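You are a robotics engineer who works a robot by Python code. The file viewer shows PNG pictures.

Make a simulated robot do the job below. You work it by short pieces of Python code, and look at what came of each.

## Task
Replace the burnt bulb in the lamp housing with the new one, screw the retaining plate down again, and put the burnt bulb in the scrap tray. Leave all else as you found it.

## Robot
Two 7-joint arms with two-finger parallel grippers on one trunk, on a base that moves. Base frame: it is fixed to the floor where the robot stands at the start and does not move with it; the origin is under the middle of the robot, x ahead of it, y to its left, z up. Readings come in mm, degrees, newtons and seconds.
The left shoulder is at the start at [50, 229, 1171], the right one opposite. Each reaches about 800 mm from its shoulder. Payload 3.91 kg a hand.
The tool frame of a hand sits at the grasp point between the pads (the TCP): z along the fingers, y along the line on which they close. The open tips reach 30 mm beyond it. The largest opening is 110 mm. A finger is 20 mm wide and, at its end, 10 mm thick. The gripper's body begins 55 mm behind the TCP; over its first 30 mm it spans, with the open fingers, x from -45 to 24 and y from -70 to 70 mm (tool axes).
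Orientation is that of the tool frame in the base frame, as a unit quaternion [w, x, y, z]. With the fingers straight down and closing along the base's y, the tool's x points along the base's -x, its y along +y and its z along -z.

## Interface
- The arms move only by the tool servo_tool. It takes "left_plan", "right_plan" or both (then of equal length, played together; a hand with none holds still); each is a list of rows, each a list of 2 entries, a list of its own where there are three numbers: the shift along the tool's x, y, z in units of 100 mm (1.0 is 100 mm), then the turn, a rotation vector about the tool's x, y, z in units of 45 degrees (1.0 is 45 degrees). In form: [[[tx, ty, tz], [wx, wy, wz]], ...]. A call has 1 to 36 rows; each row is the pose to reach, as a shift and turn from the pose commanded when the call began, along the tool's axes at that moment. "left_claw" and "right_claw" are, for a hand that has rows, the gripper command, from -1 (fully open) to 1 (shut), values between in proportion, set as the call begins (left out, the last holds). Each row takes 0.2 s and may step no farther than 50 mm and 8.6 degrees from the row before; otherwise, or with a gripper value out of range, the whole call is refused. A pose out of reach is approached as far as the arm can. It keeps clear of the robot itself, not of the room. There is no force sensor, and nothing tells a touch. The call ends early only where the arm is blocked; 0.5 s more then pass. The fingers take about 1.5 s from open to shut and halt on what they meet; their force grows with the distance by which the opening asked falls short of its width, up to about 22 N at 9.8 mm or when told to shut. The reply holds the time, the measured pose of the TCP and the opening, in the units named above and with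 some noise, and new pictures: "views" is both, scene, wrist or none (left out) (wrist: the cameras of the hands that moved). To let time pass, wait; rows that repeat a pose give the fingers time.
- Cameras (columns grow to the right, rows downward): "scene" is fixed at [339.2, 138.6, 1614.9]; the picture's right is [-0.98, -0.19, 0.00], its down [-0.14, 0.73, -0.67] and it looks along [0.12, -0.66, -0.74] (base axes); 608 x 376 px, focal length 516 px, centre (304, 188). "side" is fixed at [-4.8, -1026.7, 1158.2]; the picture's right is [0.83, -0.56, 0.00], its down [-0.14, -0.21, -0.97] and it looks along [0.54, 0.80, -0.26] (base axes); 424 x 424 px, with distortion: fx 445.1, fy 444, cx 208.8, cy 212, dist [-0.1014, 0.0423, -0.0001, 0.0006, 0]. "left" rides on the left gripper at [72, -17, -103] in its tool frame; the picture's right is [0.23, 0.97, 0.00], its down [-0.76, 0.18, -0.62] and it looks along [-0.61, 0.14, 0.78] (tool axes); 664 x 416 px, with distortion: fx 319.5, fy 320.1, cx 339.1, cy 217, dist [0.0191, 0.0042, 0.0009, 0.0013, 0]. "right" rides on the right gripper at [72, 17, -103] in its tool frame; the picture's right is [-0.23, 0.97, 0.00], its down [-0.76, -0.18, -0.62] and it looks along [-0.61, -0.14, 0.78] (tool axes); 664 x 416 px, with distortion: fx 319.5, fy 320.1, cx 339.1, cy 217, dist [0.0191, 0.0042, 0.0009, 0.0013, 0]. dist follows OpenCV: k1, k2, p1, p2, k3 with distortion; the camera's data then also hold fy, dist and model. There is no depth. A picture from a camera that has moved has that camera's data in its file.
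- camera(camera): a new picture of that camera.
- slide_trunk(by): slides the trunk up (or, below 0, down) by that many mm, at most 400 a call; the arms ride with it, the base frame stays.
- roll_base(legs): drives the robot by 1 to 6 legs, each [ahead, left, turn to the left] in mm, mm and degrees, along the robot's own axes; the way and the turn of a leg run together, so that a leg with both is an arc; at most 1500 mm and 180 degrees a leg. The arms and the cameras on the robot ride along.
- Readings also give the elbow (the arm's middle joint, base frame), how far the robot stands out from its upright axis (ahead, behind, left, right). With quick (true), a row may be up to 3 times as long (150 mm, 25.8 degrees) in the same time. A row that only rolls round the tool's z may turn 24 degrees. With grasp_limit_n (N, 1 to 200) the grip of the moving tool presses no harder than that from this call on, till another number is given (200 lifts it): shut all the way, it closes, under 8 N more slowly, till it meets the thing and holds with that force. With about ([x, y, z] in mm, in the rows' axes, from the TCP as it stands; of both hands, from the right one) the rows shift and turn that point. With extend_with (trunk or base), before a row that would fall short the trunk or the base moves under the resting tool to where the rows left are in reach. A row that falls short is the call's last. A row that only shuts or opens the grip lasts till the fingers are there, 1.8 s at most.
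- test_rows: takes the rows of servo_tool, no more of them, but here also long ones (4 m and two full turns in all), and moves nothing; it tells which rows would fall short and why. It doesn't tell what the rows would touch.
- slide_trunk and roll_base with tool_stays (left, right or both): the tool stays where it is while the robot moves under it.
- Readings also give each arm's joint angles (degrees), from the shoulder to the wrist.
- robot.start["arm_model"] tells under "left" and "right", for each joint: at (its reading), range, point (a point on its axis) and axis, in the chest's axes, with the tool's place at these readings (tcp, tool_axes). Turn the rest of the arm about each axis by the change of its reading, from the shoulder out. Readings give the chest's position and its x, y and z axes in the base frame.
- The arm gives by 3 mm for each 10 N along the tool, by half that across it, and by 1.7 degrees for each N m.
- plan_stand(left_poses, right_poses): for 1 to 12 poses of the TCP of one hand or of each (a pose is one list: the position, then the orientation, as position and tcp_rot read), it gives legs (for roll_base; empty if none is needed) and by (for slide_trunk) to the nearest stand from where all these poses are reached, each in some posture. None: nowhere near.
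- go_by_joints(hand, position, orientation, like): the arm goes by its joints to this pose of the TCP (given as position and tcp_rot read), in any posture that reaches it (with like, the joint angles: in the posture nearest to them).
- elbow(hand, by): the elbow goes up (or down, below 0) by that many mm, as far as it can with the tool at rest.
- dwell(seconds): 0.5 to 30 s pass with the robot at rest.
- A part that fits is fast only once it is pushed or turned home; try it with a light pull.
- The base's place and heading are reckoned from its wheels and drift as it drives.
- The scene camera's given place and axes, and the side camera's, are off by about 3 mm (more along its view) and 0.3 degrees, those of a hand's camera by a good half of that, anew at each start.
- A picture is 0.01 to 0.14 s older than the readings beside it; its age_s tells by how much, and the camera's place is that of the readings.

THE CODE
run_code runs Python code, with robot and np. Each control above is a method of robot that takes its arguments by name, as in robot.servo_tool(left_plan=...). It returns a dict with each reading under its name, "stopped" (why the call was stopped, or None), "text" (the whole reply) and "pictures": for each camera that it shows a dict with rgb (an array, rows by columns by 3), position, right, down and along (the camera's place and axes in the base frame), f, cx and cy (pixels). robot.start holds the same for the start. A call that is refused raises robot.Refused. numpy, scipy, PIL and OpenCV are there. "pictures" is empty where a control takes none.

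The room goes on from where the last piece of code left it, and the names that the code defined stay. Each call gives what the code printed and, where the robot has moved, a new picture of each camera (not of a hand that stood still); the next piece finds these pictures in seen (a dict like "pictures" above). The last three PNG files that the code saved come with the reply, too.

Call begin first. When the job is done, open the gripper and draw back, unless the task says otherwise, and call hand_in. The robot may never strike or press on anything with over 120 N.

Request:
begin()

```text
The code runs in /workdir/runs/start0.
clock: 0.0
left_position: [410.4, -72.6, 1059.3]
left_tcp_rot: [0.0, -0.001, 1.0, 0.0]
left_opening: 109.9
left_joint angles: [99.4, 2.4, -86.9, 85.3, -80.9, 94.2, -96.6]
left_elbow: [355.4, 223.9, 1223.6]
right_position: [286.7, -374.9, 1113.7]
right_tcp_rot: [0.001, 0.0, 1.0, 0.0]
right_opening: 110.1
right_joint angles: [44.9, 90.5, -15.9, 127.0, -71.3, 112.5, -139.5]
right_elbow: [67.9, -537.9, 1182.7]
trunk travel left (down, up): [-391.0, 112.0]
robot x, y, heading: [0.7, 1.5, 0.2]
stands out: [455.0, 295.0, 295.0, 601.0]
chest position: [0.4, -1.2, 1171.9]
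chest axes: [[1.0, 0.0, 0.0], [0.0, 1.0, 0.0], [0.0, 0.0, 1.0]]
at 0 s; pictures: scene, right, left, side
```

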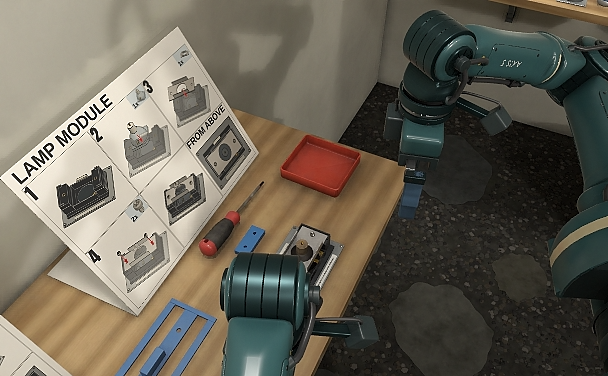

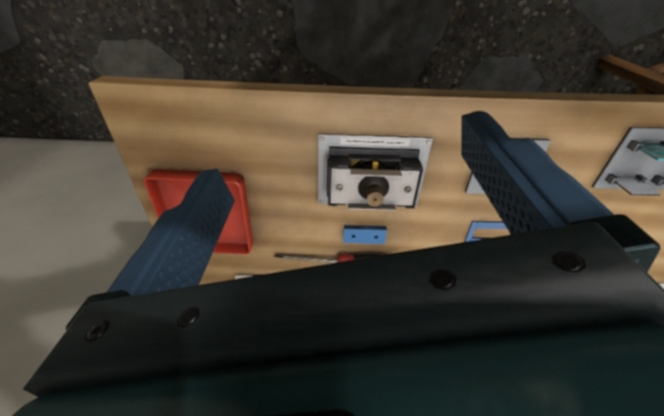

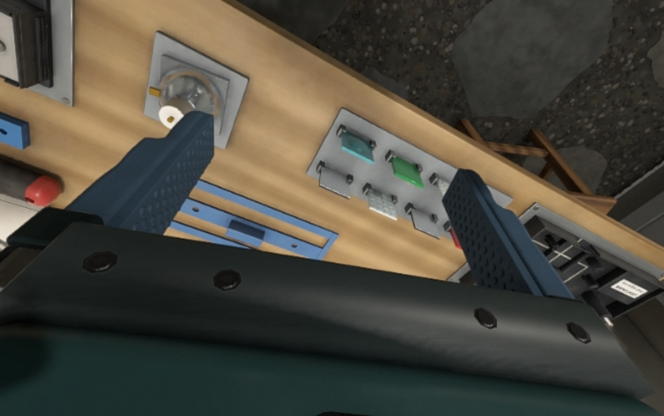

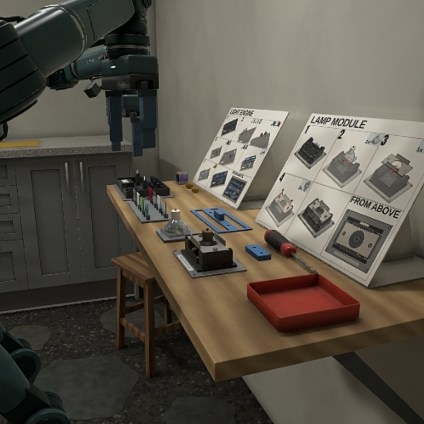

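```python
from PIL import Image
import cv2, json
print(robot.start.keys())
print(robot.start['text'])
print(json.dumps(robot.start['arm_model'],default=str)[:4000])
P=robot.start['pictures']
for k,v in P.items():
    print(k,{a:(b if a!='rgb' else b.shape) for a,b in v.items()})
def crop(p,box,s,name):
    im=Image.fromarray(p['rgb'] if isinstance(p,dict) else p).crop(box)
    im=im.resize((int(im.width*s),int(im.height*s)),Image.BICUBIC); im.save(name)
crop(P['scene'],(0,20,380,330),3.5,'a.png')
crop(P['side'],(100,90,424,350),4,'b.png')
crop(P['right'],(250,110,470,280),5,'c.png')
```

```text
dict_keys(['stopped', 'text', 'clock', 'left_position', 'left_tcp_rot', 'left_opening', 'left_joint angles', 'left_elbow', 'right_position', 'right_tcp_rot', 'right_opening', 'right_joint angles', 'right_elbow', 'trunk travel left (down, up)', 'robot x, y, heading', 'stands out', 'chest position', 'chest axes', 'pictures', 'arm_model'])
clock: 0.0
left_position: [410.4, -72.6, 1059.3]
left_tcp_rot: [0.0, -0.001, 1.0, 0.0]
left_opening: 109.9
left_joint angles: [99.4, 2.4, -86.9, 85.3, -80.9, 94.2, -96.6]
left_elbow: [355.4, 223.9, 1223.6]
right_position: [286.7, -374.9, 1113.7]
right_tcp_rot: [0.001, 0.0, 1.0, 0.0]
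right_opening: 110.1
right_joint angles: [44.9, 90.5, -15.9, 127.0, -71.3, 112.5, -139.5]
right_elbow: [67.9, -537.9, 1182.7]
trunk travel left (down, up): [-391.0, 112.0]
robot x, y, heading: [0.7, 1.5, 0.2]
stands out: [455.0, 295.0, 295.0, 601.0]
chest position: [0.4, -1.2, 1171.9]
chest axes: [[1.0, 0.0, 0.0], [0.0, 1.0, 0.0], [0.0, 0.0, 1.0]]
{"left": {"at": [99.44, 2.45, -86.93, 85.26, -80.86, 94.2, -96.6], "range": [[-66.0, 170.0], [-23.0, 147.0], [-147.0, 147.0], [2.0, 144.0], [-164.0, 164.0], [-115.0, 115.0], [-172.0, 172.0]], "point": [[50.0, 164.6, 0.0], [50.0, 229.0, 0.0], [141.7, 233.0, 15.2], [356.2, 222.3, 52.0], [386.8, 129.7, 62.2], [410.2, -72.4, 77.2], [410.2, -72.4, 22.2]], "axis": [[0.0, -1.0, 0.0], [-0.1641, 0.0, 0.9865], [-0.9856, -0.0427, -0.1639], [0.1661, -0.0536, -0.9847], [-0.1147, 0.9907, -0.0733], [0.9934, 0.115, 0.0], [0.0, 0.0, 1.0]], "slides": [false, false, false, false, false, false, false], "tcp": [410.2, -72.4, -112.8], "tool_axes": [[-1.0, -0.0001, 0.0], [-0.0001, 1.0, 0.0], [0.0, 0.0, -1.0]]}, "right": {"at": [44.86, 90.45, -15.94, 127.0, -71.34, 112.51, -139.49], "range": [[-66.0, 170.0], [-23.0, 147.0], [-147.0, 147.0], [2.0, 144.0], [-164.0, 164.0], [-115.0, 115.0], [-172.0, 172.0]], "point": [[50.0, -164.6, 0.0], [50.0, -229.0, 0.0], [49.5, -322.0, 0.5], [65.8, -539.0, 11.4], [143.7, -497.4, 54.1], [286.9, -375.0, 132.2], [286.9, -375.0, 77.2]], "axis": [[0.0, -1.0, 0.0], [-0.7088, 0.0, -0.7054], [-0.0056, -1.0, 0.0056], [-0.4835, 0.0076, 0.8753], [0.7024, 0.6, 0.3828], [-0.6495, 0.7603, 0.0001], [0.0, 0.0001, -1.0]], "slides": [false, false, false, false, false, false, false], "tcp": [286.9, -375.0, -57.8], "tool_axes": [[-1.0, 0.0, 0.0], [0.0, 1.0, 0.0001], [0.0, 0.0001, -1.0]]}}
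scene {'position': array([ 339.2,  138.6, 1614.9]), 'right': array([-0.9826, -0.1857,  0.    ]), 'down': array([-0.1377,  0.7288, -0.6708]), 'along': array([ 0.1245, -0.6591, -0.7417]), 'f': 516.5, 'cx': 304.0, 'cy': 188.0, 'age_s': 0.049, 'rgb': (376, 608, 3)}
right {'position': array([ 215.2, -357.8, 1217. ]), 'right': array([ 0.2281,  0.9737, -0.0014]), 'down': array([ 0.7619, -0.1775,  0.6228]), 'along': array([ 0.6062, -0.1431, -0.7824]), 'f': 319.5, 'cx': 339.1, 'cy': 217.0, 'fy': 320.1, 'dist': array([0.0191, 0.0042, 0.0009, 0.0013, 0.    ]), 'model': 'radial', 'age_s': 0.041, 'rgb': (416, 664, 3)}
left {'position': array([ 336.8,  -89.5, 1161.6]), 'right': array([-2.274e-01,  9.738e-01,  9.000e-04]), 'down': array([0.7613, 0.1771, 0.6238]), 'along': array([ 0.6073,  0.1425, -0.7817]), 'f': 319.5, 'cx': 339.1, 'cy': 217.0, 'fy': 320.1, 'dist': array([0.0191, 0.0042, 0.0009, 0.0013, 0.    ]), 'model': 'radial', 'age_s': 0.041, 'rgb': (416, 664, 3)}
side {'position': array([   -4.8, -1026.7,  1158.2]), 'right': array([ 0.8288, -0.5595,  0.    ]), 'down': array([-0.1433, -0.2124, -0.9666]), 'along': array([ 0.5408,  0.8012, -0.2562]), 'f': 445.1, 'cx': 208.8, 'cy': 212.0, 'fy': 444.0, 'dist': array([-1.014e-01,  4.230e-02, -1.000e-04,  6.000e-04,  0.000e+00]), 'model': 'radial', 'age_s': 0.046, 'rgb': (424, 424, 3)}
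at 0 s; pictures: a.png, b.png, c.png
```

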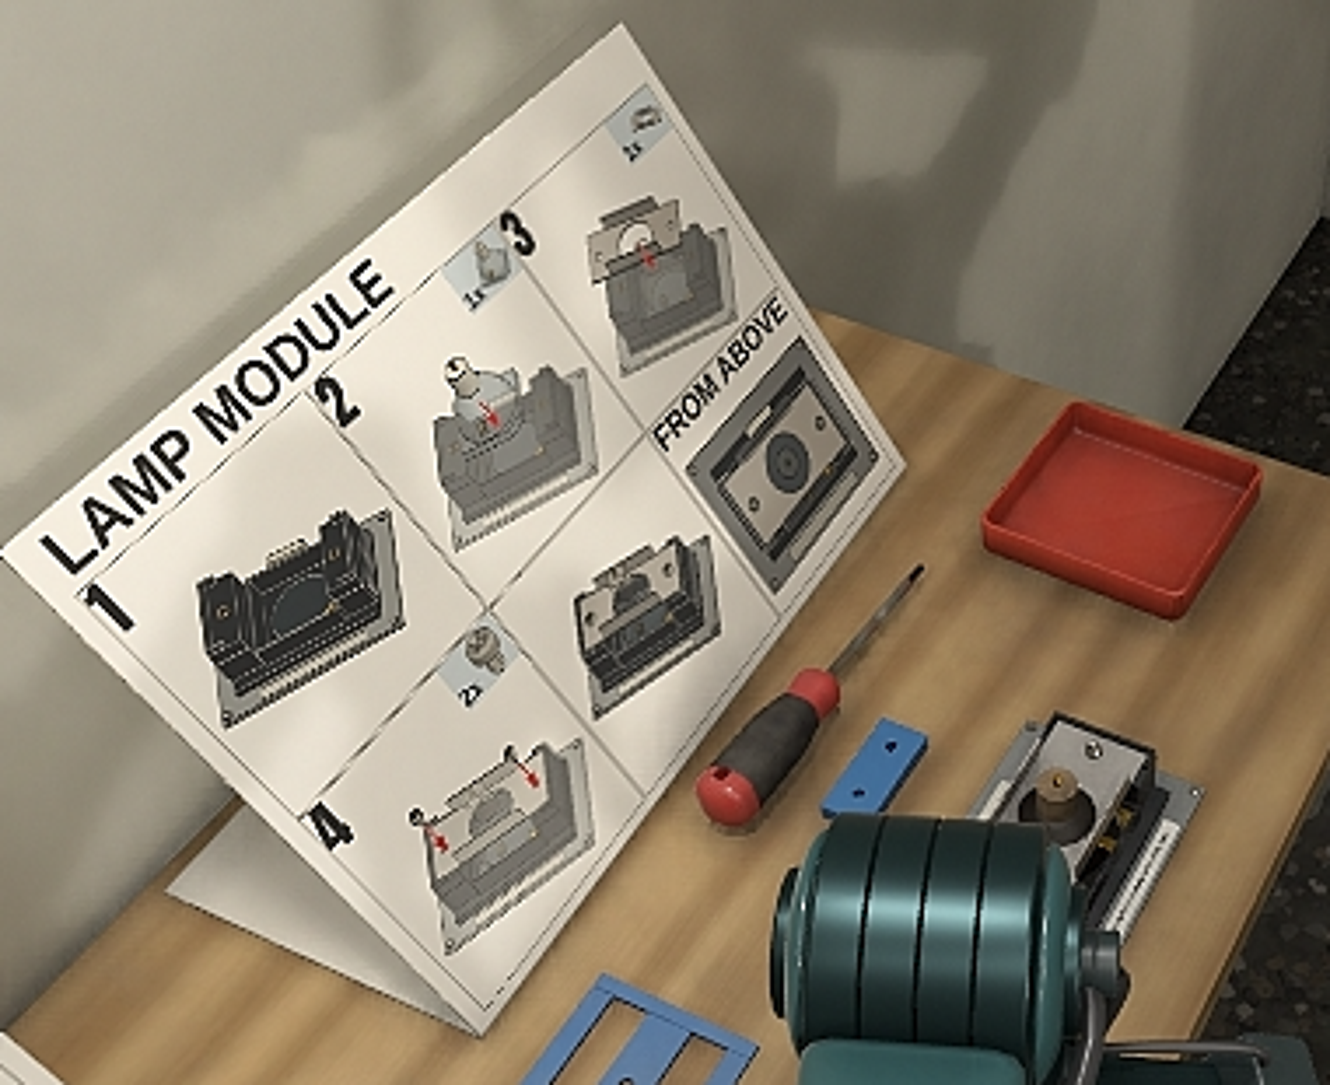

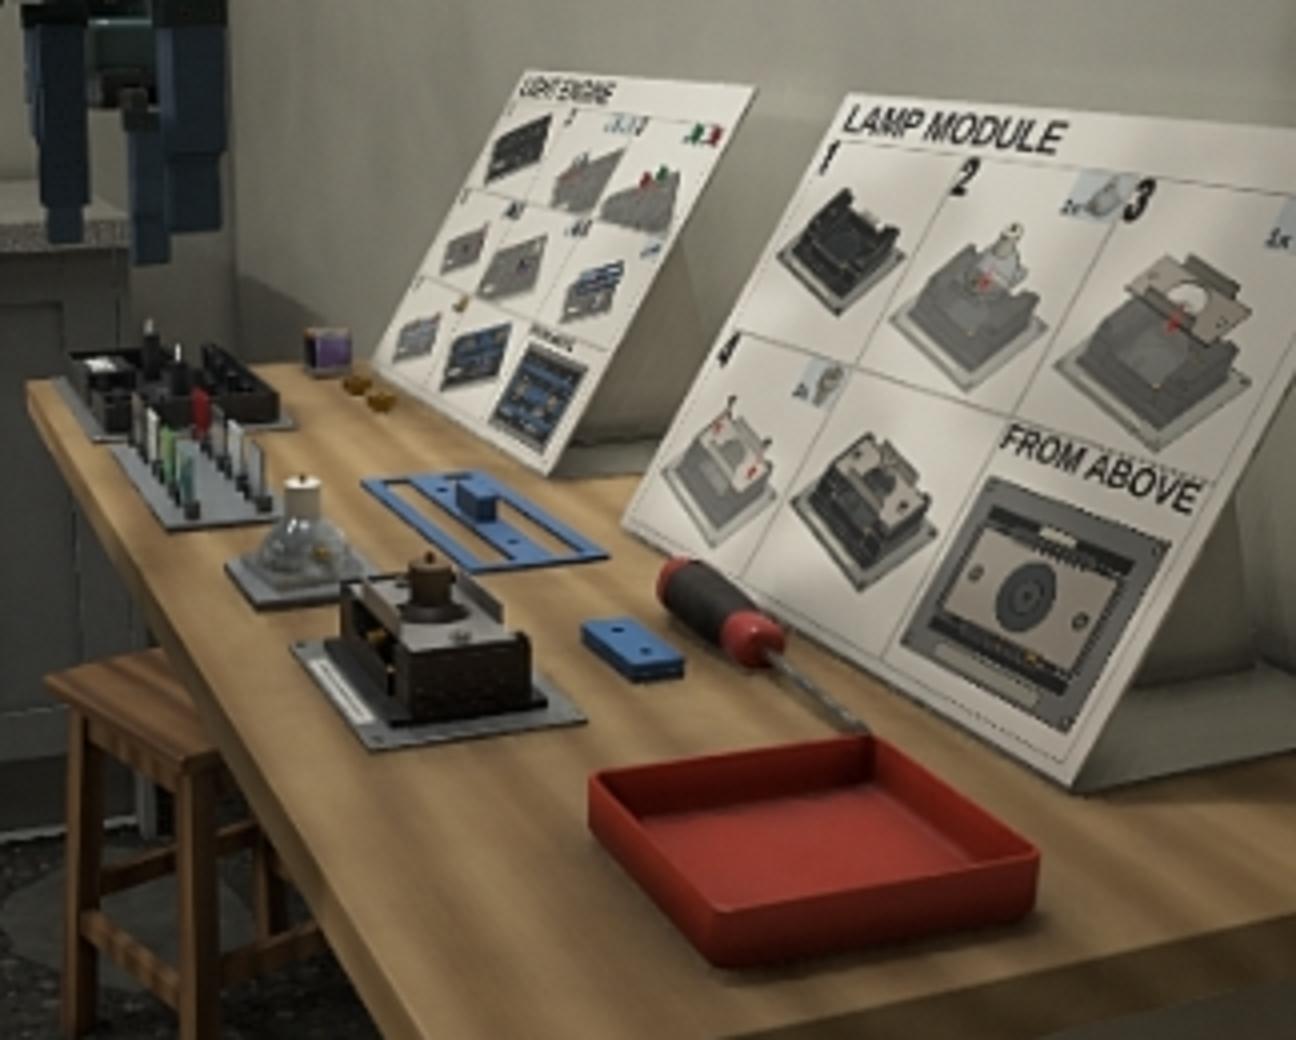

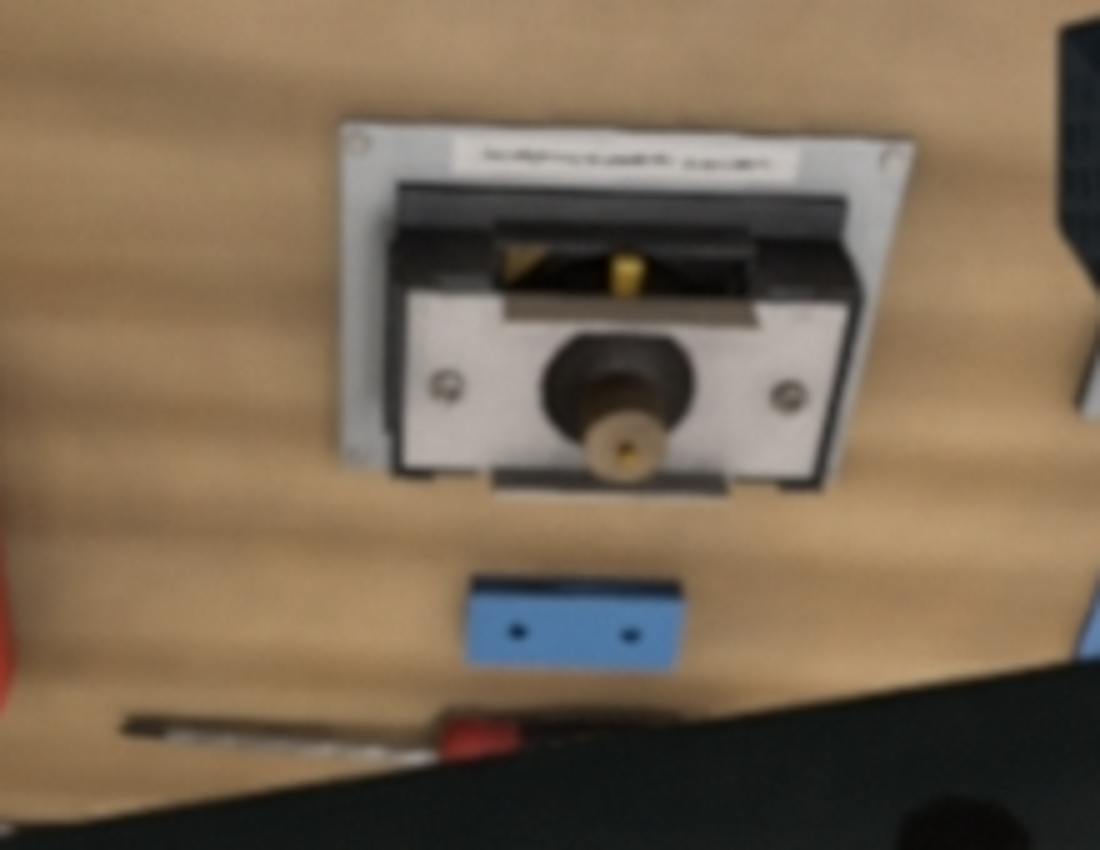

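```python
from scipy.spatial.transform import Rotation as Rot
np.set_printoptions(precision=2,suppress=True,linewidth=160)
def Kd(p):
    K=np.array([[p['f'],0,p['cx']],[0,p.get('fy',p['f']),p['cy']],[0,0,1.]])
    return K,np.array(p.get('dist',np.zeros(5)),float)
def Rc(p):
    M=np.array([p['right'],p['down'],p['along']]).T
    u,s,vt=np.linalg.svd(M); return u@vt
def ray(p,uv):
    K,d=Kd(p)
    n=cv2.undistortPoints(np.array([[uv]],float),K,d)[0,0]
    v=Rc(p)@np.array([n[0],n[1],1.]); return np.array(p['position'],float),v/np.linalg.norm(v)
def proj(p,X):
    X=np.atleast_2d(np.array(X,float)); K,d=Kd(p)
    Xc=(X-p['position'])@Rc(p)
    return cv2.projectPoints(Xc,np.zeros(3),np.zeros(3),K,d)[0][:,0]
def onz(p,uv,z):
    o,v=ray(p,uv); return o+v*(z-o[2])/v[2]
def tri(*obs):
    A=np.zeros((3,3));b=np.zeros(3);rs=[ray(p,uv) for p,uv in obs]
    for o,v in rs:
        M=np.eye(3)-np.outer(v,v);A+=M;b+=M@o
    X=np.linalg.solve(A,b)
    return X,np.array([np.linalg.norm(np.cross(X-o,v)) for o,v in rs])
S=lambda x,y:(x/3.5-.5,20+y/3.5-.5)
D=lambda x,y:(100+x/4-.5,90+y/4-.5)
C=lambda x,y:(250+x/5-.5,110+y/5-.5)
print('screw R',tri((P['scene'],S(1093,750)),(P['side'],D(460,636)),(P['right'],C(447,386))))
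print('bulb top',tri((P['scene'],S(1057,781)),(P['side'],D(430,555)),(P['right'],C(627,453))))
print('hole R',tri((P['scene'],S(891,746)),(P['side'],D(645,650)),(P['right'],C(517,631))))
print('hole L',tri((P['scene'],S(858,793)),(P['side'],D(618,629)),(P['right'],C(631,635))))
print('driver tip',tri((P['scene'],S(921,566)),(P['right'],C(125,727))))
print('base corner',tri((P['scene'],S(1204,788)),(P['side'],D(368,750)),(P['right'],C(342,122))))
print('new bulb top',tri((P['left'],(170.5,119)),(P['side'],D(302,478))))
print('table corner',tri((P['right'],(90,83)),(P['side'],(215,363))))
```

```text
screw R (array([ 426.52, -405.71,  887.73]), array([2.17, 1.93, 2.76]))
bulb top (array([ 437.43, -365.11,  913.63]), array([2.05, 2.08, 2.6 ]))
hole R (array([ 533.96, -409.17,  860.02]), array([2.15, 2.  , 2.95]))
hole L (array([ 543.5 , -376.67,  859.66]), array([1.63, 1.88, 2.5 ]))
driver tip (array([ 553.8 , -545.7 ,  847.98]), array([0.09, 0.09]))
base corner (array([ 369.64, -418.9 ,  851.18]), array([2.16, 1.32, 2.48]))
new bulb top (array([ 464.02, -197.99,  913.06]), array([0.71, 0.71]))
table corner (array([ 257.54, -648.78,  849.13]), array([1.5, 1.5]))
at 0 s; pictures: none, as the robot has not moved
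```

```python
def q2R(q): return Rot.from_quat([q[1],q[2],q[3],q[0]]).as_matrix()
def R2q(R):
    q=Rot.from_matrix(R).as_quat(); return [float(q[3]),float(q[0]),float(q[1]),float(q[2])]
def Rz(a): return Rot.from_euler('z',a,degrees=True).as_matrix()
def Ry(a): return Rot.from_euler('y',a,degrees=True).as_matrix()
def Rx(a): return Rot.from_euler('x',a,degrees=True).as_matrix()
DOWN=np.diag([-1.,1,-1])
def Rd(yaw): return Rz(yaw)@DOWN
last=robot.start
cmd={h:[np.array(last[h+'_position'],float),q2R(last[h+'_tcp_rot'])] for h in('left','right')}
def meas(h,r=None):
    r=r or last
    return np.array(r[h+'_position'],float),q2R(r[h+'_tcp_rot'])
def sync(h): cmd[h]=list(meas(h))
def path(h,wps,step=30,astep=7):
    p,R=cmd[h]; out=[]
    for (p1,R1) in wps:
        p1=np.array(p1,float) if p1 is not None else p; R1=R if R1 is None else R1
        rv=Rot.from_matrix(R.T@R1).as_rotvec()
        n=max(1,int(np.ceil(max(np.linalg.norm(p1-p)/step,np.degrees(np.linalg.norm(rv))/astep)-1e-9)))
        for i in range(1,n+1):
            out.append((p+(p1-p)*i/n,R@Rot.from_rotvec(rv*i/n).as_matrix()))
        p,R=p1,R1
    return out
def torows(h,poses):
    p0,R0=cmd[h]
    return [[(R0.T@(p-p0)/100).tolist(),(np.degrees(Rot.from_matrix(R0.T@R).as_rotvec())/45).tolist()] for p,R in poses]
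def status(h):
    p,R=meas(h)
    print(h,'pos',p,'err',p-cmd[h][0],'rerr',np.degrees(Rot.from_matrix(R@cmd[h][1].T).as_rotvec()),'open',last[h+'_opening'],'J',last[h+'_joint angles'],'t',last['clock'])
def play(h,poses,claw=None,views='none',quiet=False,**kw):
    global last
    while poses:
        # keep rotation vector of a chunk under 170 deg
        n=0
        for p,R in poses[:36]:
            if np.degrees(Rot.from_matrix(cmd[h][1].T@R).magnitude())>170: break
            n+=1
        ch,poses=poses[:n],poses[n:]
        a={h+'_plan':torows(h,ch),'views':views if not poses else 'none'}
        if claw is not None: a[h+'_claw']=claw
        last=robot.servo_tool(**a,**kw)
        cmd[h]=[ch[-1][0].copy(),ch[-1][1].copy()]
        if last['stopped']:
            print('STOPPED',last['stopped']); print(last['text']); sync(h); return last
    if not quiet: status(h)
    return last
def move(h,p=None,R=None,claw=None,step=30,astep=7,**kw):
    return play(h,path(h,[(p,R)],step,astep),claw,**kw)
def rel(h,d,**kw): return move(h,cmd[h][0]+np.array(d,float),None,**kw)
def claw_for(w): return float(np.clip(1-2*w/110.,-1,1))
def grip(h,w,**kw): return play(h,[tuple(cmd[h])],claw_for(w),**kw)
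def test(h,wps,step=150,astep=30):
    r=robot.test_rows(**{h+'_plan':torows(h,path(h,wps,step,astep))}); print(r['text']); return r
def snap(c): return robot.camera(camera=c)['pictures'][c]
def zoom(p,X,half,s,name,marks=None):
    u,v=proj(p,X)[0] if len(X)==3 else X
    x0,y0=int(round(u-half)),int(round(v-half))
    im=Image.fromarray(p['rgb']).crop((x0,y0,x0+2*half,y0+2*half)).resize((2*half*s,2*half*s),Image.BICUBIC)
    a=np.array(im)
    if marks is not None:
        for m in proj(p,marks):
            cv2.drawMarker(a,(int(round((m[0]-x0+.5)*s-.5)),int(round((m[1]-y0+.5)*s-.5))),(0,255,0),cv2.MARKER_CROSS,9,1)
    Image.fromarray(a).save(name); print(name,'origin',(x0,y0),'scale',s)
    return lambda x,y:(x0+(x+.5)/s-.5,y0+(y+.5)/s-.5)
print('board corners',tri((P['scene'],S(905,465)),(P['side'],D(1072,788))),tri((P['scene'],S(484,1035)),(P['side'],D(623,525))),tri((P['scene'],S(0,548)),(P['side'],D(850,93))))
print('tray',[onz(P['scene'],S(*u),872) for u in [(983,520),(1072,402),(1262,465),(1180,590)]])
move('right',[437,-365,990],Rd(-15))
move('left',[464,-140,1040],Rd(-15))
```

```text
board corners (array([ 582.5 , -620.79,  854.16]), array([1.3, 1.3])) (array([ 681.24, -214.01,  854.87]), array([1.13, 1.13])) (array([ 824.45, -250.22, 1116.89]), array([0.33, 0.33]))
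tray [array([ 520.64, -565.82,  872.  ]), array([ 488.92, -674.41,  872.  ]), array([ 368.43, -640.79,  872.  ]), array([ 401.71, -533.15,  872.  ])]
right pos [ 439.5 -364.4  989.1] err [ 2.5  0.6 -0.9] rerr [ 0.03  0.23 -0.17] open 110.1 J [56.8, 63.5, -45.4, 102.6, -101.0, 106.8, -133.0] t 1.9
left pos [ 463.5 -139.9 1037.3] err [-0.5  0.1 -2.7] rerr [-0.01 -0.11 -0.17] open 109.9 J [97.4, -14.0, -88.5, 56.0, -83.8, 93.7, -124.9] t 3.0
at 3 s; pictures: scene, right, left, side
```

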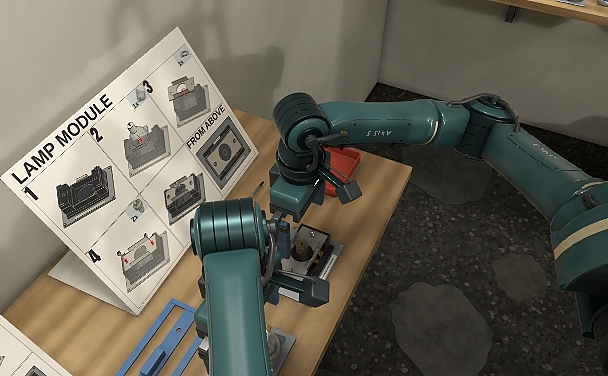

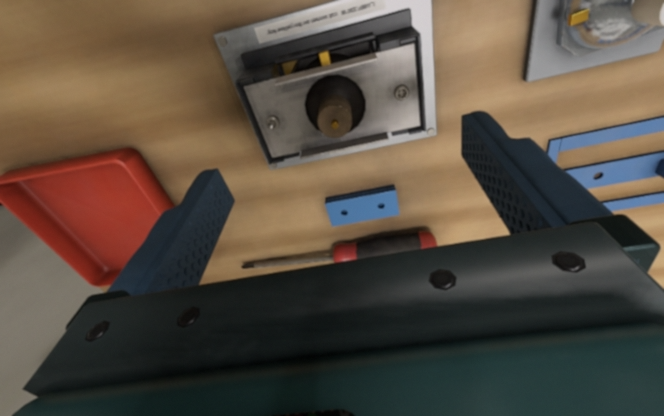

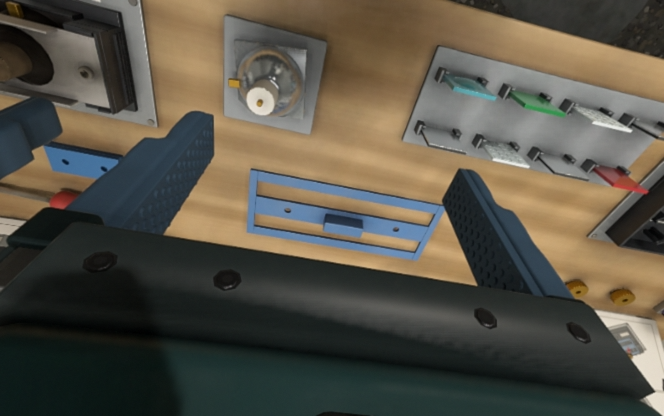

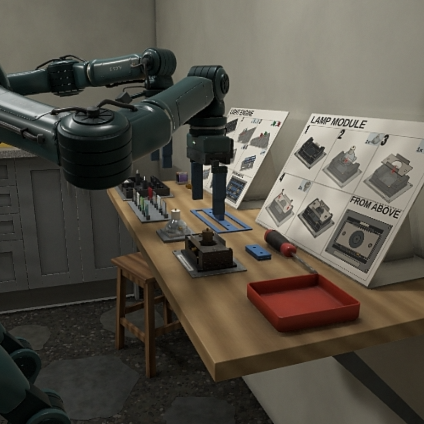

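```python
V={}
V['r1']=seen['right'];V['l1']=seen['left']
crop(np.ascontiguousarray(seen['right']['rgb'][::-1,::-1]),(664-450,416-180,664-200,416),5,'a.png')
f=zoom(seen['left'],(270,80),70,7,'b.png')
for i in range(3):
    last=robot.dwell(seconds=0.5); status('right'); status('left')
print(last['text'])
```

```text
b.png origin (200, 10) scale 7
right pos [ 439.2 -363.5  988.2] err [ 2.2  1.5 -1.8] rerr [ 0.01  0.11 -0.06] open 110.1 J [56.7, 63.6, -45.4, 102.7, -101.0, 106.7, -132.9] t 3.5
left pos [ 463.8 -140.3 1037.7] err [-0.2 -0.3 -2.3] rerr [-0.14 -0.21 -0.06] open 109.9 J [97.4, -13.9, -88.4, 56.1, -83.9, 93.6, -124.7] t 3.5
right pos [ 439.2 -363.6  988.1] err [ 2.2  1.4 -1.9] rerr [ 0.01  0.11 -0.06] open 110.1 J [56.7, 63.6, -45.4, 102.7, -101.0, 106.7, -132.9] t 4.0
left pos [ 463.7 -140.3 1037.7] err [-0.3 -0.3 -2.3] rerr [-0.14 -0.21 -0.06] open 109.9 J [97.4, -13.9, -88.4, 56.2, -83.9, 93.6, -124.7] t 4.0
right pos [ 439.2 -363.6  988.1] err [ 2.2  1.4 -1.9] rerr [ 0.01  0.11 -0.06] open 110.1 J [56.7, 63.6, -45.4, 102.7, -101.0, 106.7, -132.9] t 4.5
left pos [ 463.8 -140.3 1037.7] err [-0.2 -0.3 -2.3] rerr [-0.13 -0.1   0.05] open 109.9 J [97.4, -13.9, -88.4, 56.1, -83.9, 93.6, -124.7] t 4.5
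clock: 4.5
left_position: [463.8, -140.3, 1037.7]
left_tcp_rot: [0.001, 0.13, 0.991, -0.001]
left_opening: 109.9
left_joint angles: [97.4, -13.9, -88.4, 56.1, -83.9, 93.6, -124.7]
left_elbow: [340.1, 134.4, 1206.5]
right_position: [439.2, -363.6, 988.1]
right_tcp_rot: [-0.001, 0.131, 0.991, 0.0]
right_opening: 110.1
right_joint angles: [56.7, 63.6, -45.4, 102.7, -101.0, 106.7, -132.9]
right_elbow: [184.1, -497.8, 1094.4]
trunk travel left (down, up): [-391.0, 112.0]
robot x, y, heading: [0.7, 1.5, 0.2]
stands out: [511.0, 295.0, 295.0, 571.0]
chest position: [-0.3, -0.0, 1167.3]
chest axes: [[1.0, 0.0, 0.0], [0.0, 1.0, 0.0], [0.0, 0.0, 1.0]]
at 5 s; pictures: scene, side, a.png, b.png
```

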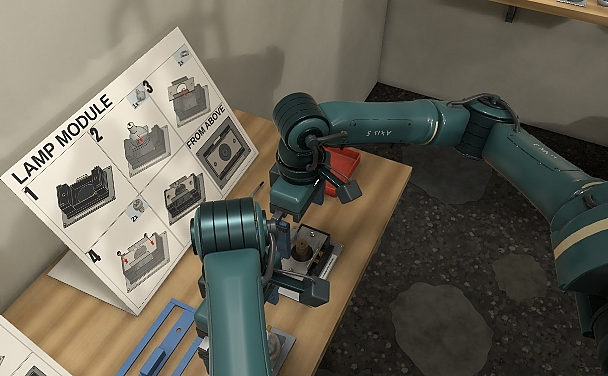

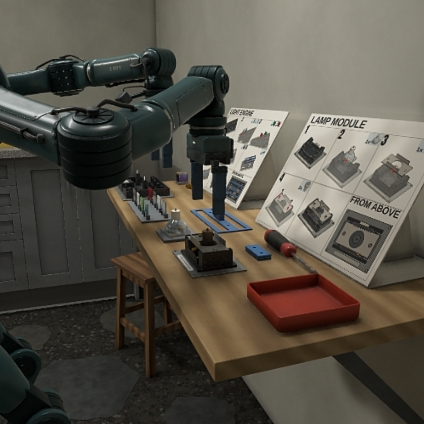

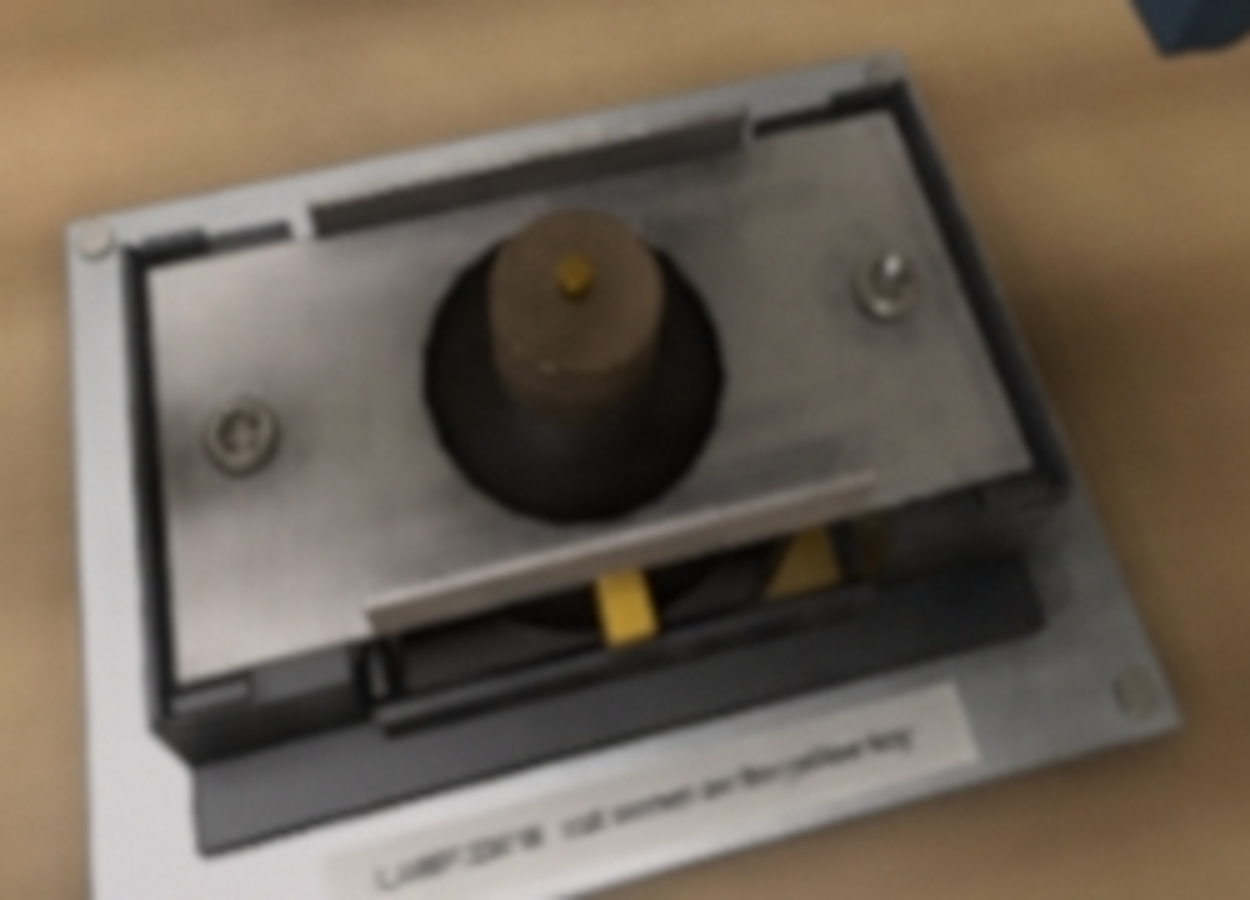

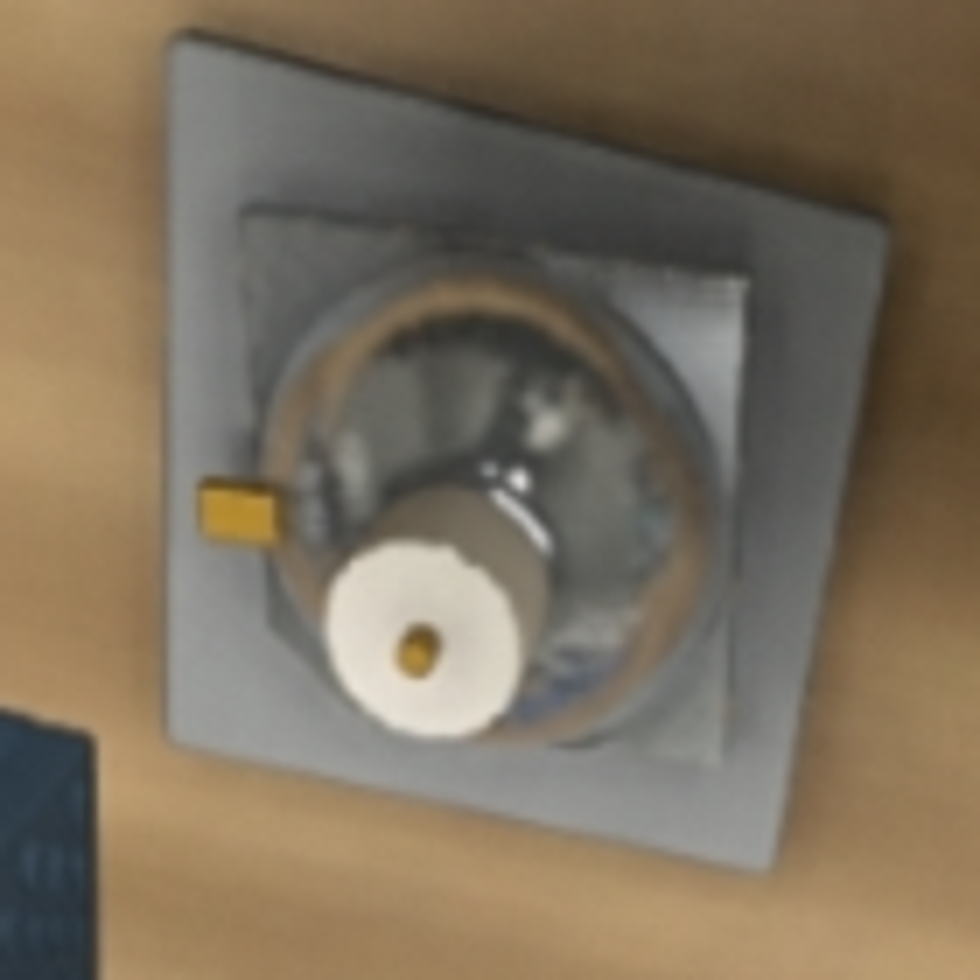

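```python
a=onz(P['right'],(92,82),848);b=onz(P['right'],(660,101),848);print(a,b,np.degrees(np.arctan2(*(b-a)[:2])))
for uv in [(243,265),(335,252),(437,240)]: print(onz(V['r1'],uv,860))
for uv in [(272.5,123),(401,92)]: print('screw',onz(V['r1'],uv,887))
print('bulb',tri((V['r1'],(334.5,125)),(P['right'],C(627,453)),(P['side'],D(430,555))))
print('new bulb',tri((V['l1'],(259.3,102.5)),(P['left'],(170.5,119)),(P['side'],D(302,478))))
print('stool',[onz(P['side'],uv,450) for uv in [(111,260),(146,281)]],[onz(P['side'],uv,0) for uv in [(119,349),(149,378)]])
move('left',[400,120,1090],Rd(0))
move('right',[380,-300,1090],Rd(0))
```

```text
[ 255.85 -645.93  848.  ] [420.76 -37.97 848.  ] 15.176532672169113
[ 543.38 -533.85  860.  ]
[ 572.32 -440.1   860.  ]
[ 604.86 -344.64  860.  ]
screw [ 425.47 -406.42  887.  ]
screw [ 447.02 -324.53  887.  ]
bulb (array([ 435.84, -366.2 ,  915.27]), array([1.09, 1.63, 1.4 ]))
new bulb (array([ 464.05, -198.07,  913.08]), array([0.15, 0.78, 0.64]))
stool [array([665.26, 740.54, 450.  ]), array([692.6 , 447.21, 450.  ])] [array([671.88, 734.01,   0.  ]), array([688.54, 453.97,   0.  ])]
left pos [ 396.9  117.8 1088.3] err [-3.1 -2.2 -1.7] rerr [ 0.11 -0.34  0.11] open 109.9 J [101.5, 36.9, -83.1, 111.0, -76.6, 99.5, -104.1] t 7.0
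right pos [ 381.  -301.2 1087.6] err [ 1.  -1.2 -2.4] rerr [-0.    0.23 -0.  ] open 110.1 J [83.6, 66.4, -62.1, 116.6, -81.9, 110.9, -128.8] t 8.4
at 8 s; pictures: scene, right, left, side
```

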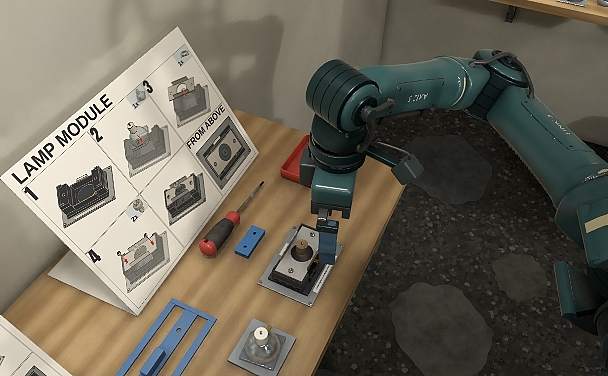

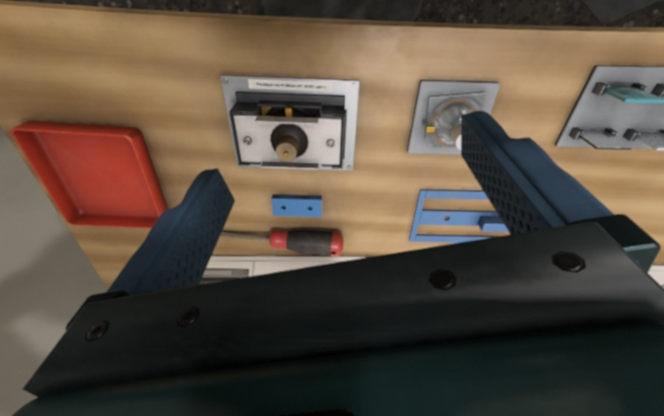

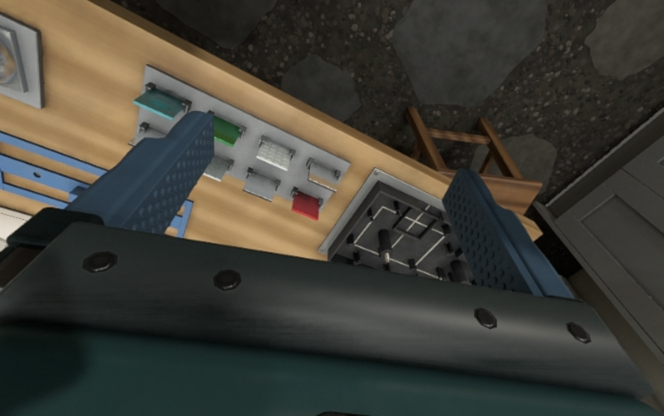

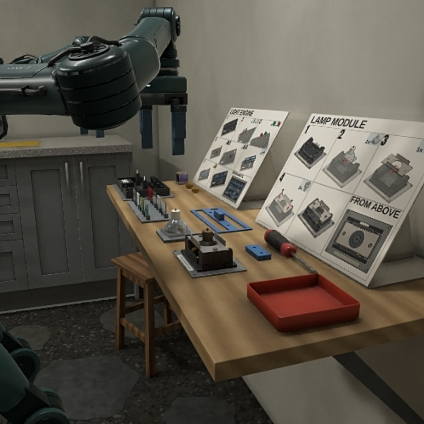

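```python
V['scene0']=seen['scene'];V['side0']=seen['side'];V['r2']=seen['right']
last=robot.roll_base(legs=[[0,0,-15.3],[70,-215,0]])
print(last['text']); sync('left');sync('right')
```

```text
clock: 11.8
left_position: [428.3, -206.8, 1087.1]
left_tcp_rot: [0.003, 0.123, 0.992, 0.001]
left_opening: 109.9
left_joint angles: [100.9, 36.9, -83.5, 111.2, -77.2, 99.1, -104.2]
left_elbow: [409.5, 87.7, 1227.8]
right_position: [309.2, -610.0, 1089.5]
right_tcp_rot: [-0.003, 0.126, 0.992, 0.001]
right_opening: 110.1
right_joint angles: [83.6, 66.4, -62.1, 116.6, -81.9, 111.0, -128.8]
right_elbow: [72.8, -759.3, 1169.5]
trunk travel left (down, up): [-395.0, 108.0]
robot x, y, heading: [13.2, -227.2, -14.4]
stands out: [442.0, 295.0, 460.0, 575.0]
chest position: [14.6, -223.8, 1175.0]
chest axes: [[0.9692, -0.2463, 0.0], [0.2463, 0.9692, -0.0004], [0.0001, 0.0004, 1.0]]
at 12 s; pictures: scene, right, left, side
```

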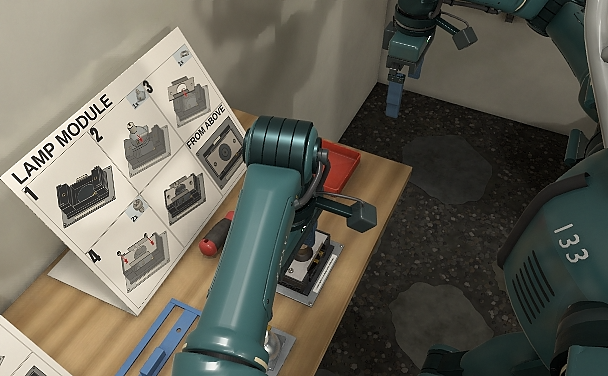

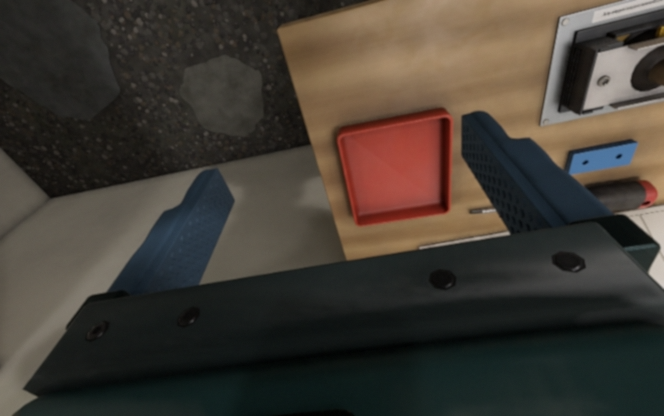

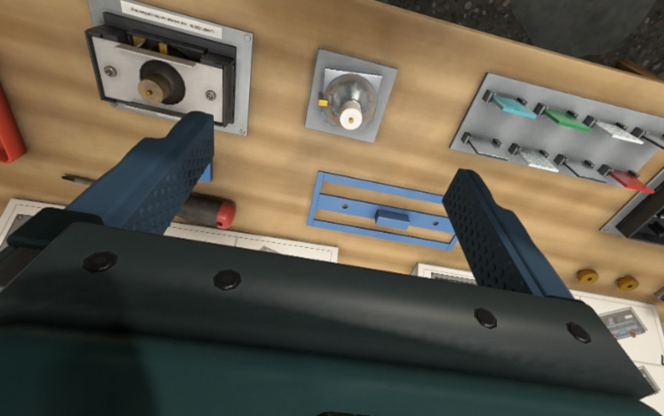

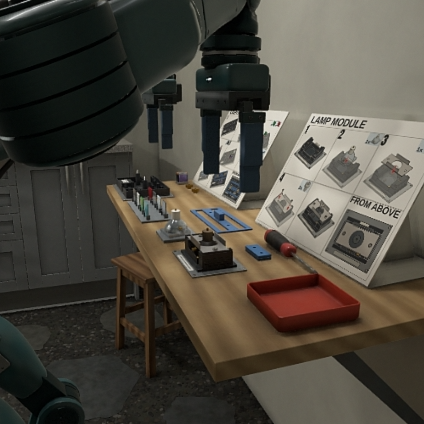

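```python
TY=-15.0; RT=Rz(TY)
def W(u,v,z): return RT@np.array([u,v,z],float)
def U(X): return np.array(X,float)@RT
def Rt(yaw=0,pitch=0):
    # fingers down; pitch>0 leans the fingers away from the camera side (forward at yaw 0)
    return RT@Rz(yaw)@Ry(-pitch)@DOWN
def fix(h,p,R,n=2,tol=0.4,**kw):
    for i in range(n):
        sync(h)
        if np.linalg.norm(cmd[h][0]-p)<tol and np.degrees(Rot.from_matrix(cmd[h][1].T@R).magnitude())<0.25: break
        play(h,[(np.array(p,float),R)]*2,quiet=True,**kw)
def go(h,p,R=None,n=1,**kw):
    R=cmd[h][1] if R is None else R
    r=move(h,p,R,quiet=True,**kw)
    if r['stopped']: return False
    fix(h,p,R,n); pm,Rm=meas(h)
    print(h,'at',U(pm),'err',U(pm-p),'rerr',np.degrees(Rot.from_matrix(Rm@R.T).as_rotvec()),'open',last[h+'_opening'],'J',last[h+'_joint angles'],'t',last['clock'])
    return True
def shot(c,n=3):
    global last
    ims=[]
    for i in range(n):
        last=robot.camera(camera=c); p=dict(last['pictures'][c]); ims.append(p['rgb'].astype(float))
    p['rgb']=np.clip(np.mean(ims,0)+.5,0,255).astype(np.uint8)
    if c in('left','right'):
        p['tcp']=np.array(last[c+'_position'],float);p['R']=q2R(last[c+'_tcp_rot']);p['hand']=c
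    return p
print(robot.camera(camera='right')['text'])
go('left',W(480,60,1090),Rt(0))
go('right',W(500,-330,1040),Rt(0)); V['a1']=shot('right')
go('right',W(560,-240,1000),Rt(0)); V['a2']=shot('right')
go('right',W(620,-240,980),Rt(0,10)); V['a3']=shot('right')
Image.fromarray(np.vstack([V[k]['rgb'] for k in('a1','a2','a3')])).save('a.png')
```

```text
taken
left at [ 477.91   60.56 1089.3 ] err [-2.09  0.56 -0.7 ] rerr [ 0.08 -0.24  0.41] open 109.9 J [99.5, 60.4, -82.2, 111.8, -79.8, 103.0, -127.5] t 13.9
right at [ 500.48 -328.15 1040.  ] err [0.48 1.85 0.  ] rerr [0.  0.  0.3] open 110.1 J [86.5, 35.3, -76.4, 107.0, -89.3, 101.9, -108.0] t 16.4
Traceback (most recent call last):
  File "code7", line 31, in <module>
    go('right',W(500,-330,1040),Rt(0)); V['a1']=shot('right')
                                                ~~~~^^^^^^^^^
  File "code7", line 27, in shot
    p['tcp']=np.array(last[c+'_position'],float);p['R']=q2R(last[c+'_tcp_rot']);p['hand']=c
                      ~~~~^^^^^^^^^^^^^^^
KeyError: 'right_position'
at 16 s; pictures: scene, right, left, side
```

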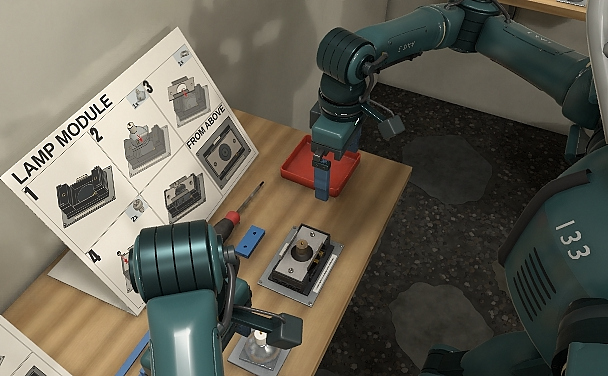

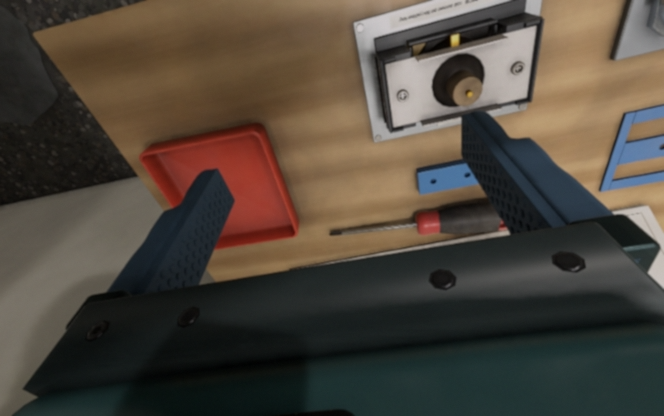

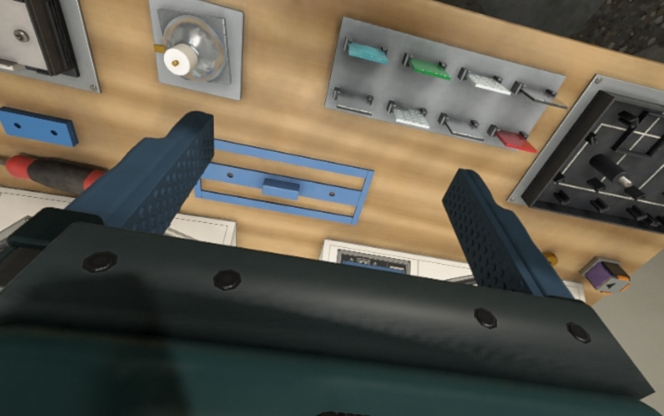

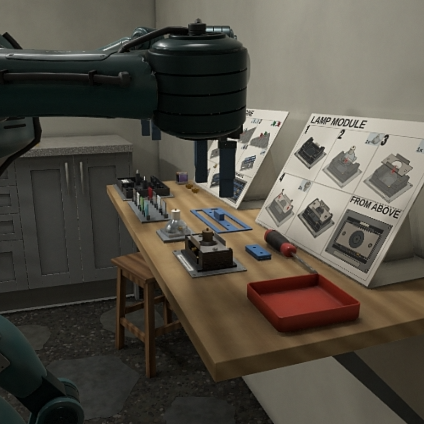

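```python
def rd(t=0.5):
    global last
    last=robot.dwell(seconds=t); return last
def shot(c,n=3):
    ims=[];ps=[];Rs=[]
    for i in range(n):
        p=dict(robot.camera(camera=c)['pictures'][c]); ims.append(p['rgb'].astype(float)); ps.append(p['position']);Rs.append(Rc(p))
    p['rgb']=np.clip(np.mean(ims,0)+.5,0,255).astype(np.uint8)
    p['position']=np.mean(ps,0); M=Rot.from_matrix(Rs).mean().as_matrix(); p['right'],p['down'],p['along']=M.T
    p['spread']=np.ptp(ps,axis=0); p['hand']=c
    return p
for i in range(2):
    rd(); print(U(meas('right')[0]),U(meas('left')[0]),last['chest position'],last['robot x, y, heading'],last['clock'])
V['a1']=shot('right')
sync('right')
move('right',W(560,-240,1000),Rt(0),quiet=True)
print(U(meas('right')[0]),U(meas('left')[0]),last['chest position'],last['robot x, y, heading'],last['clock'])
for i in range(6):
    p=snap('right'); print(U(p['position']),p['along'])
for i in range(3):
    rd(); print(U(meas('right')[0]),U(meas('left')[0]),last['chest position'],last['robot x, y, heading'],last['clock'])
```

```text
[ 500.55 -328.02 1040.1 ] [ 477.84   60.43 1089.7 ] [14.2, -224.4, 1179.6] [13.2, -227.5, -14.4] 16.9
[ 500.55 -328.02 1040.  ] [ 477.84   60.43 1089.7 ] [14.2, -224.3, 1179.6] [13.2, -227.5, -14.4] 17.4
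[ 558.39 -241.72  997.1 ] [ 477.8    60.21 1089.8 ] [14.1, -224.4, 1179.6] [13.2, -227.5, -14.4] 18.7
[ 486.15 -224.42 1102.1 ] [ 0.55 -0.3  -0.78]
[ 486.15 -224.42 1102.1 ] [ 0.55 -0.3  -0.78]
[ 486.15 -224.42 1102.1 ] [ 0.55 -0.3  -0.78]
[ 486.15 -224.42 1102.1 ] [ 0.55 -0.3  -0.78]
[ 486.15 -224.42 1102.1 ] [ 0.55 -0.3  -0.78]
[ 486.15 -224.42 1102.1 ] [ 0.55 -0.3  -0.78]
[ 558.81 -242.12  996.9 ] [ 477.87   60.34 1089.7 ] [14.1, -224.4, 1179.6] [13.2, -227.5, -14.4] 19.2
[ 558.81 -242.12  996.9 ] [ 477.84   60.43 1089.6 ] [14.2, -224.3, 1179.6] [13.2, -227.5, -14.4] 19.7
[ 558.64 -242.27  997.8 ] [ 477.84   60.43 1089.7 ] [14.2, -224.3, 1179.6] [13.2, -227.5, -14.4] 20.2
at 20 s; pictures: scene, right, side
```

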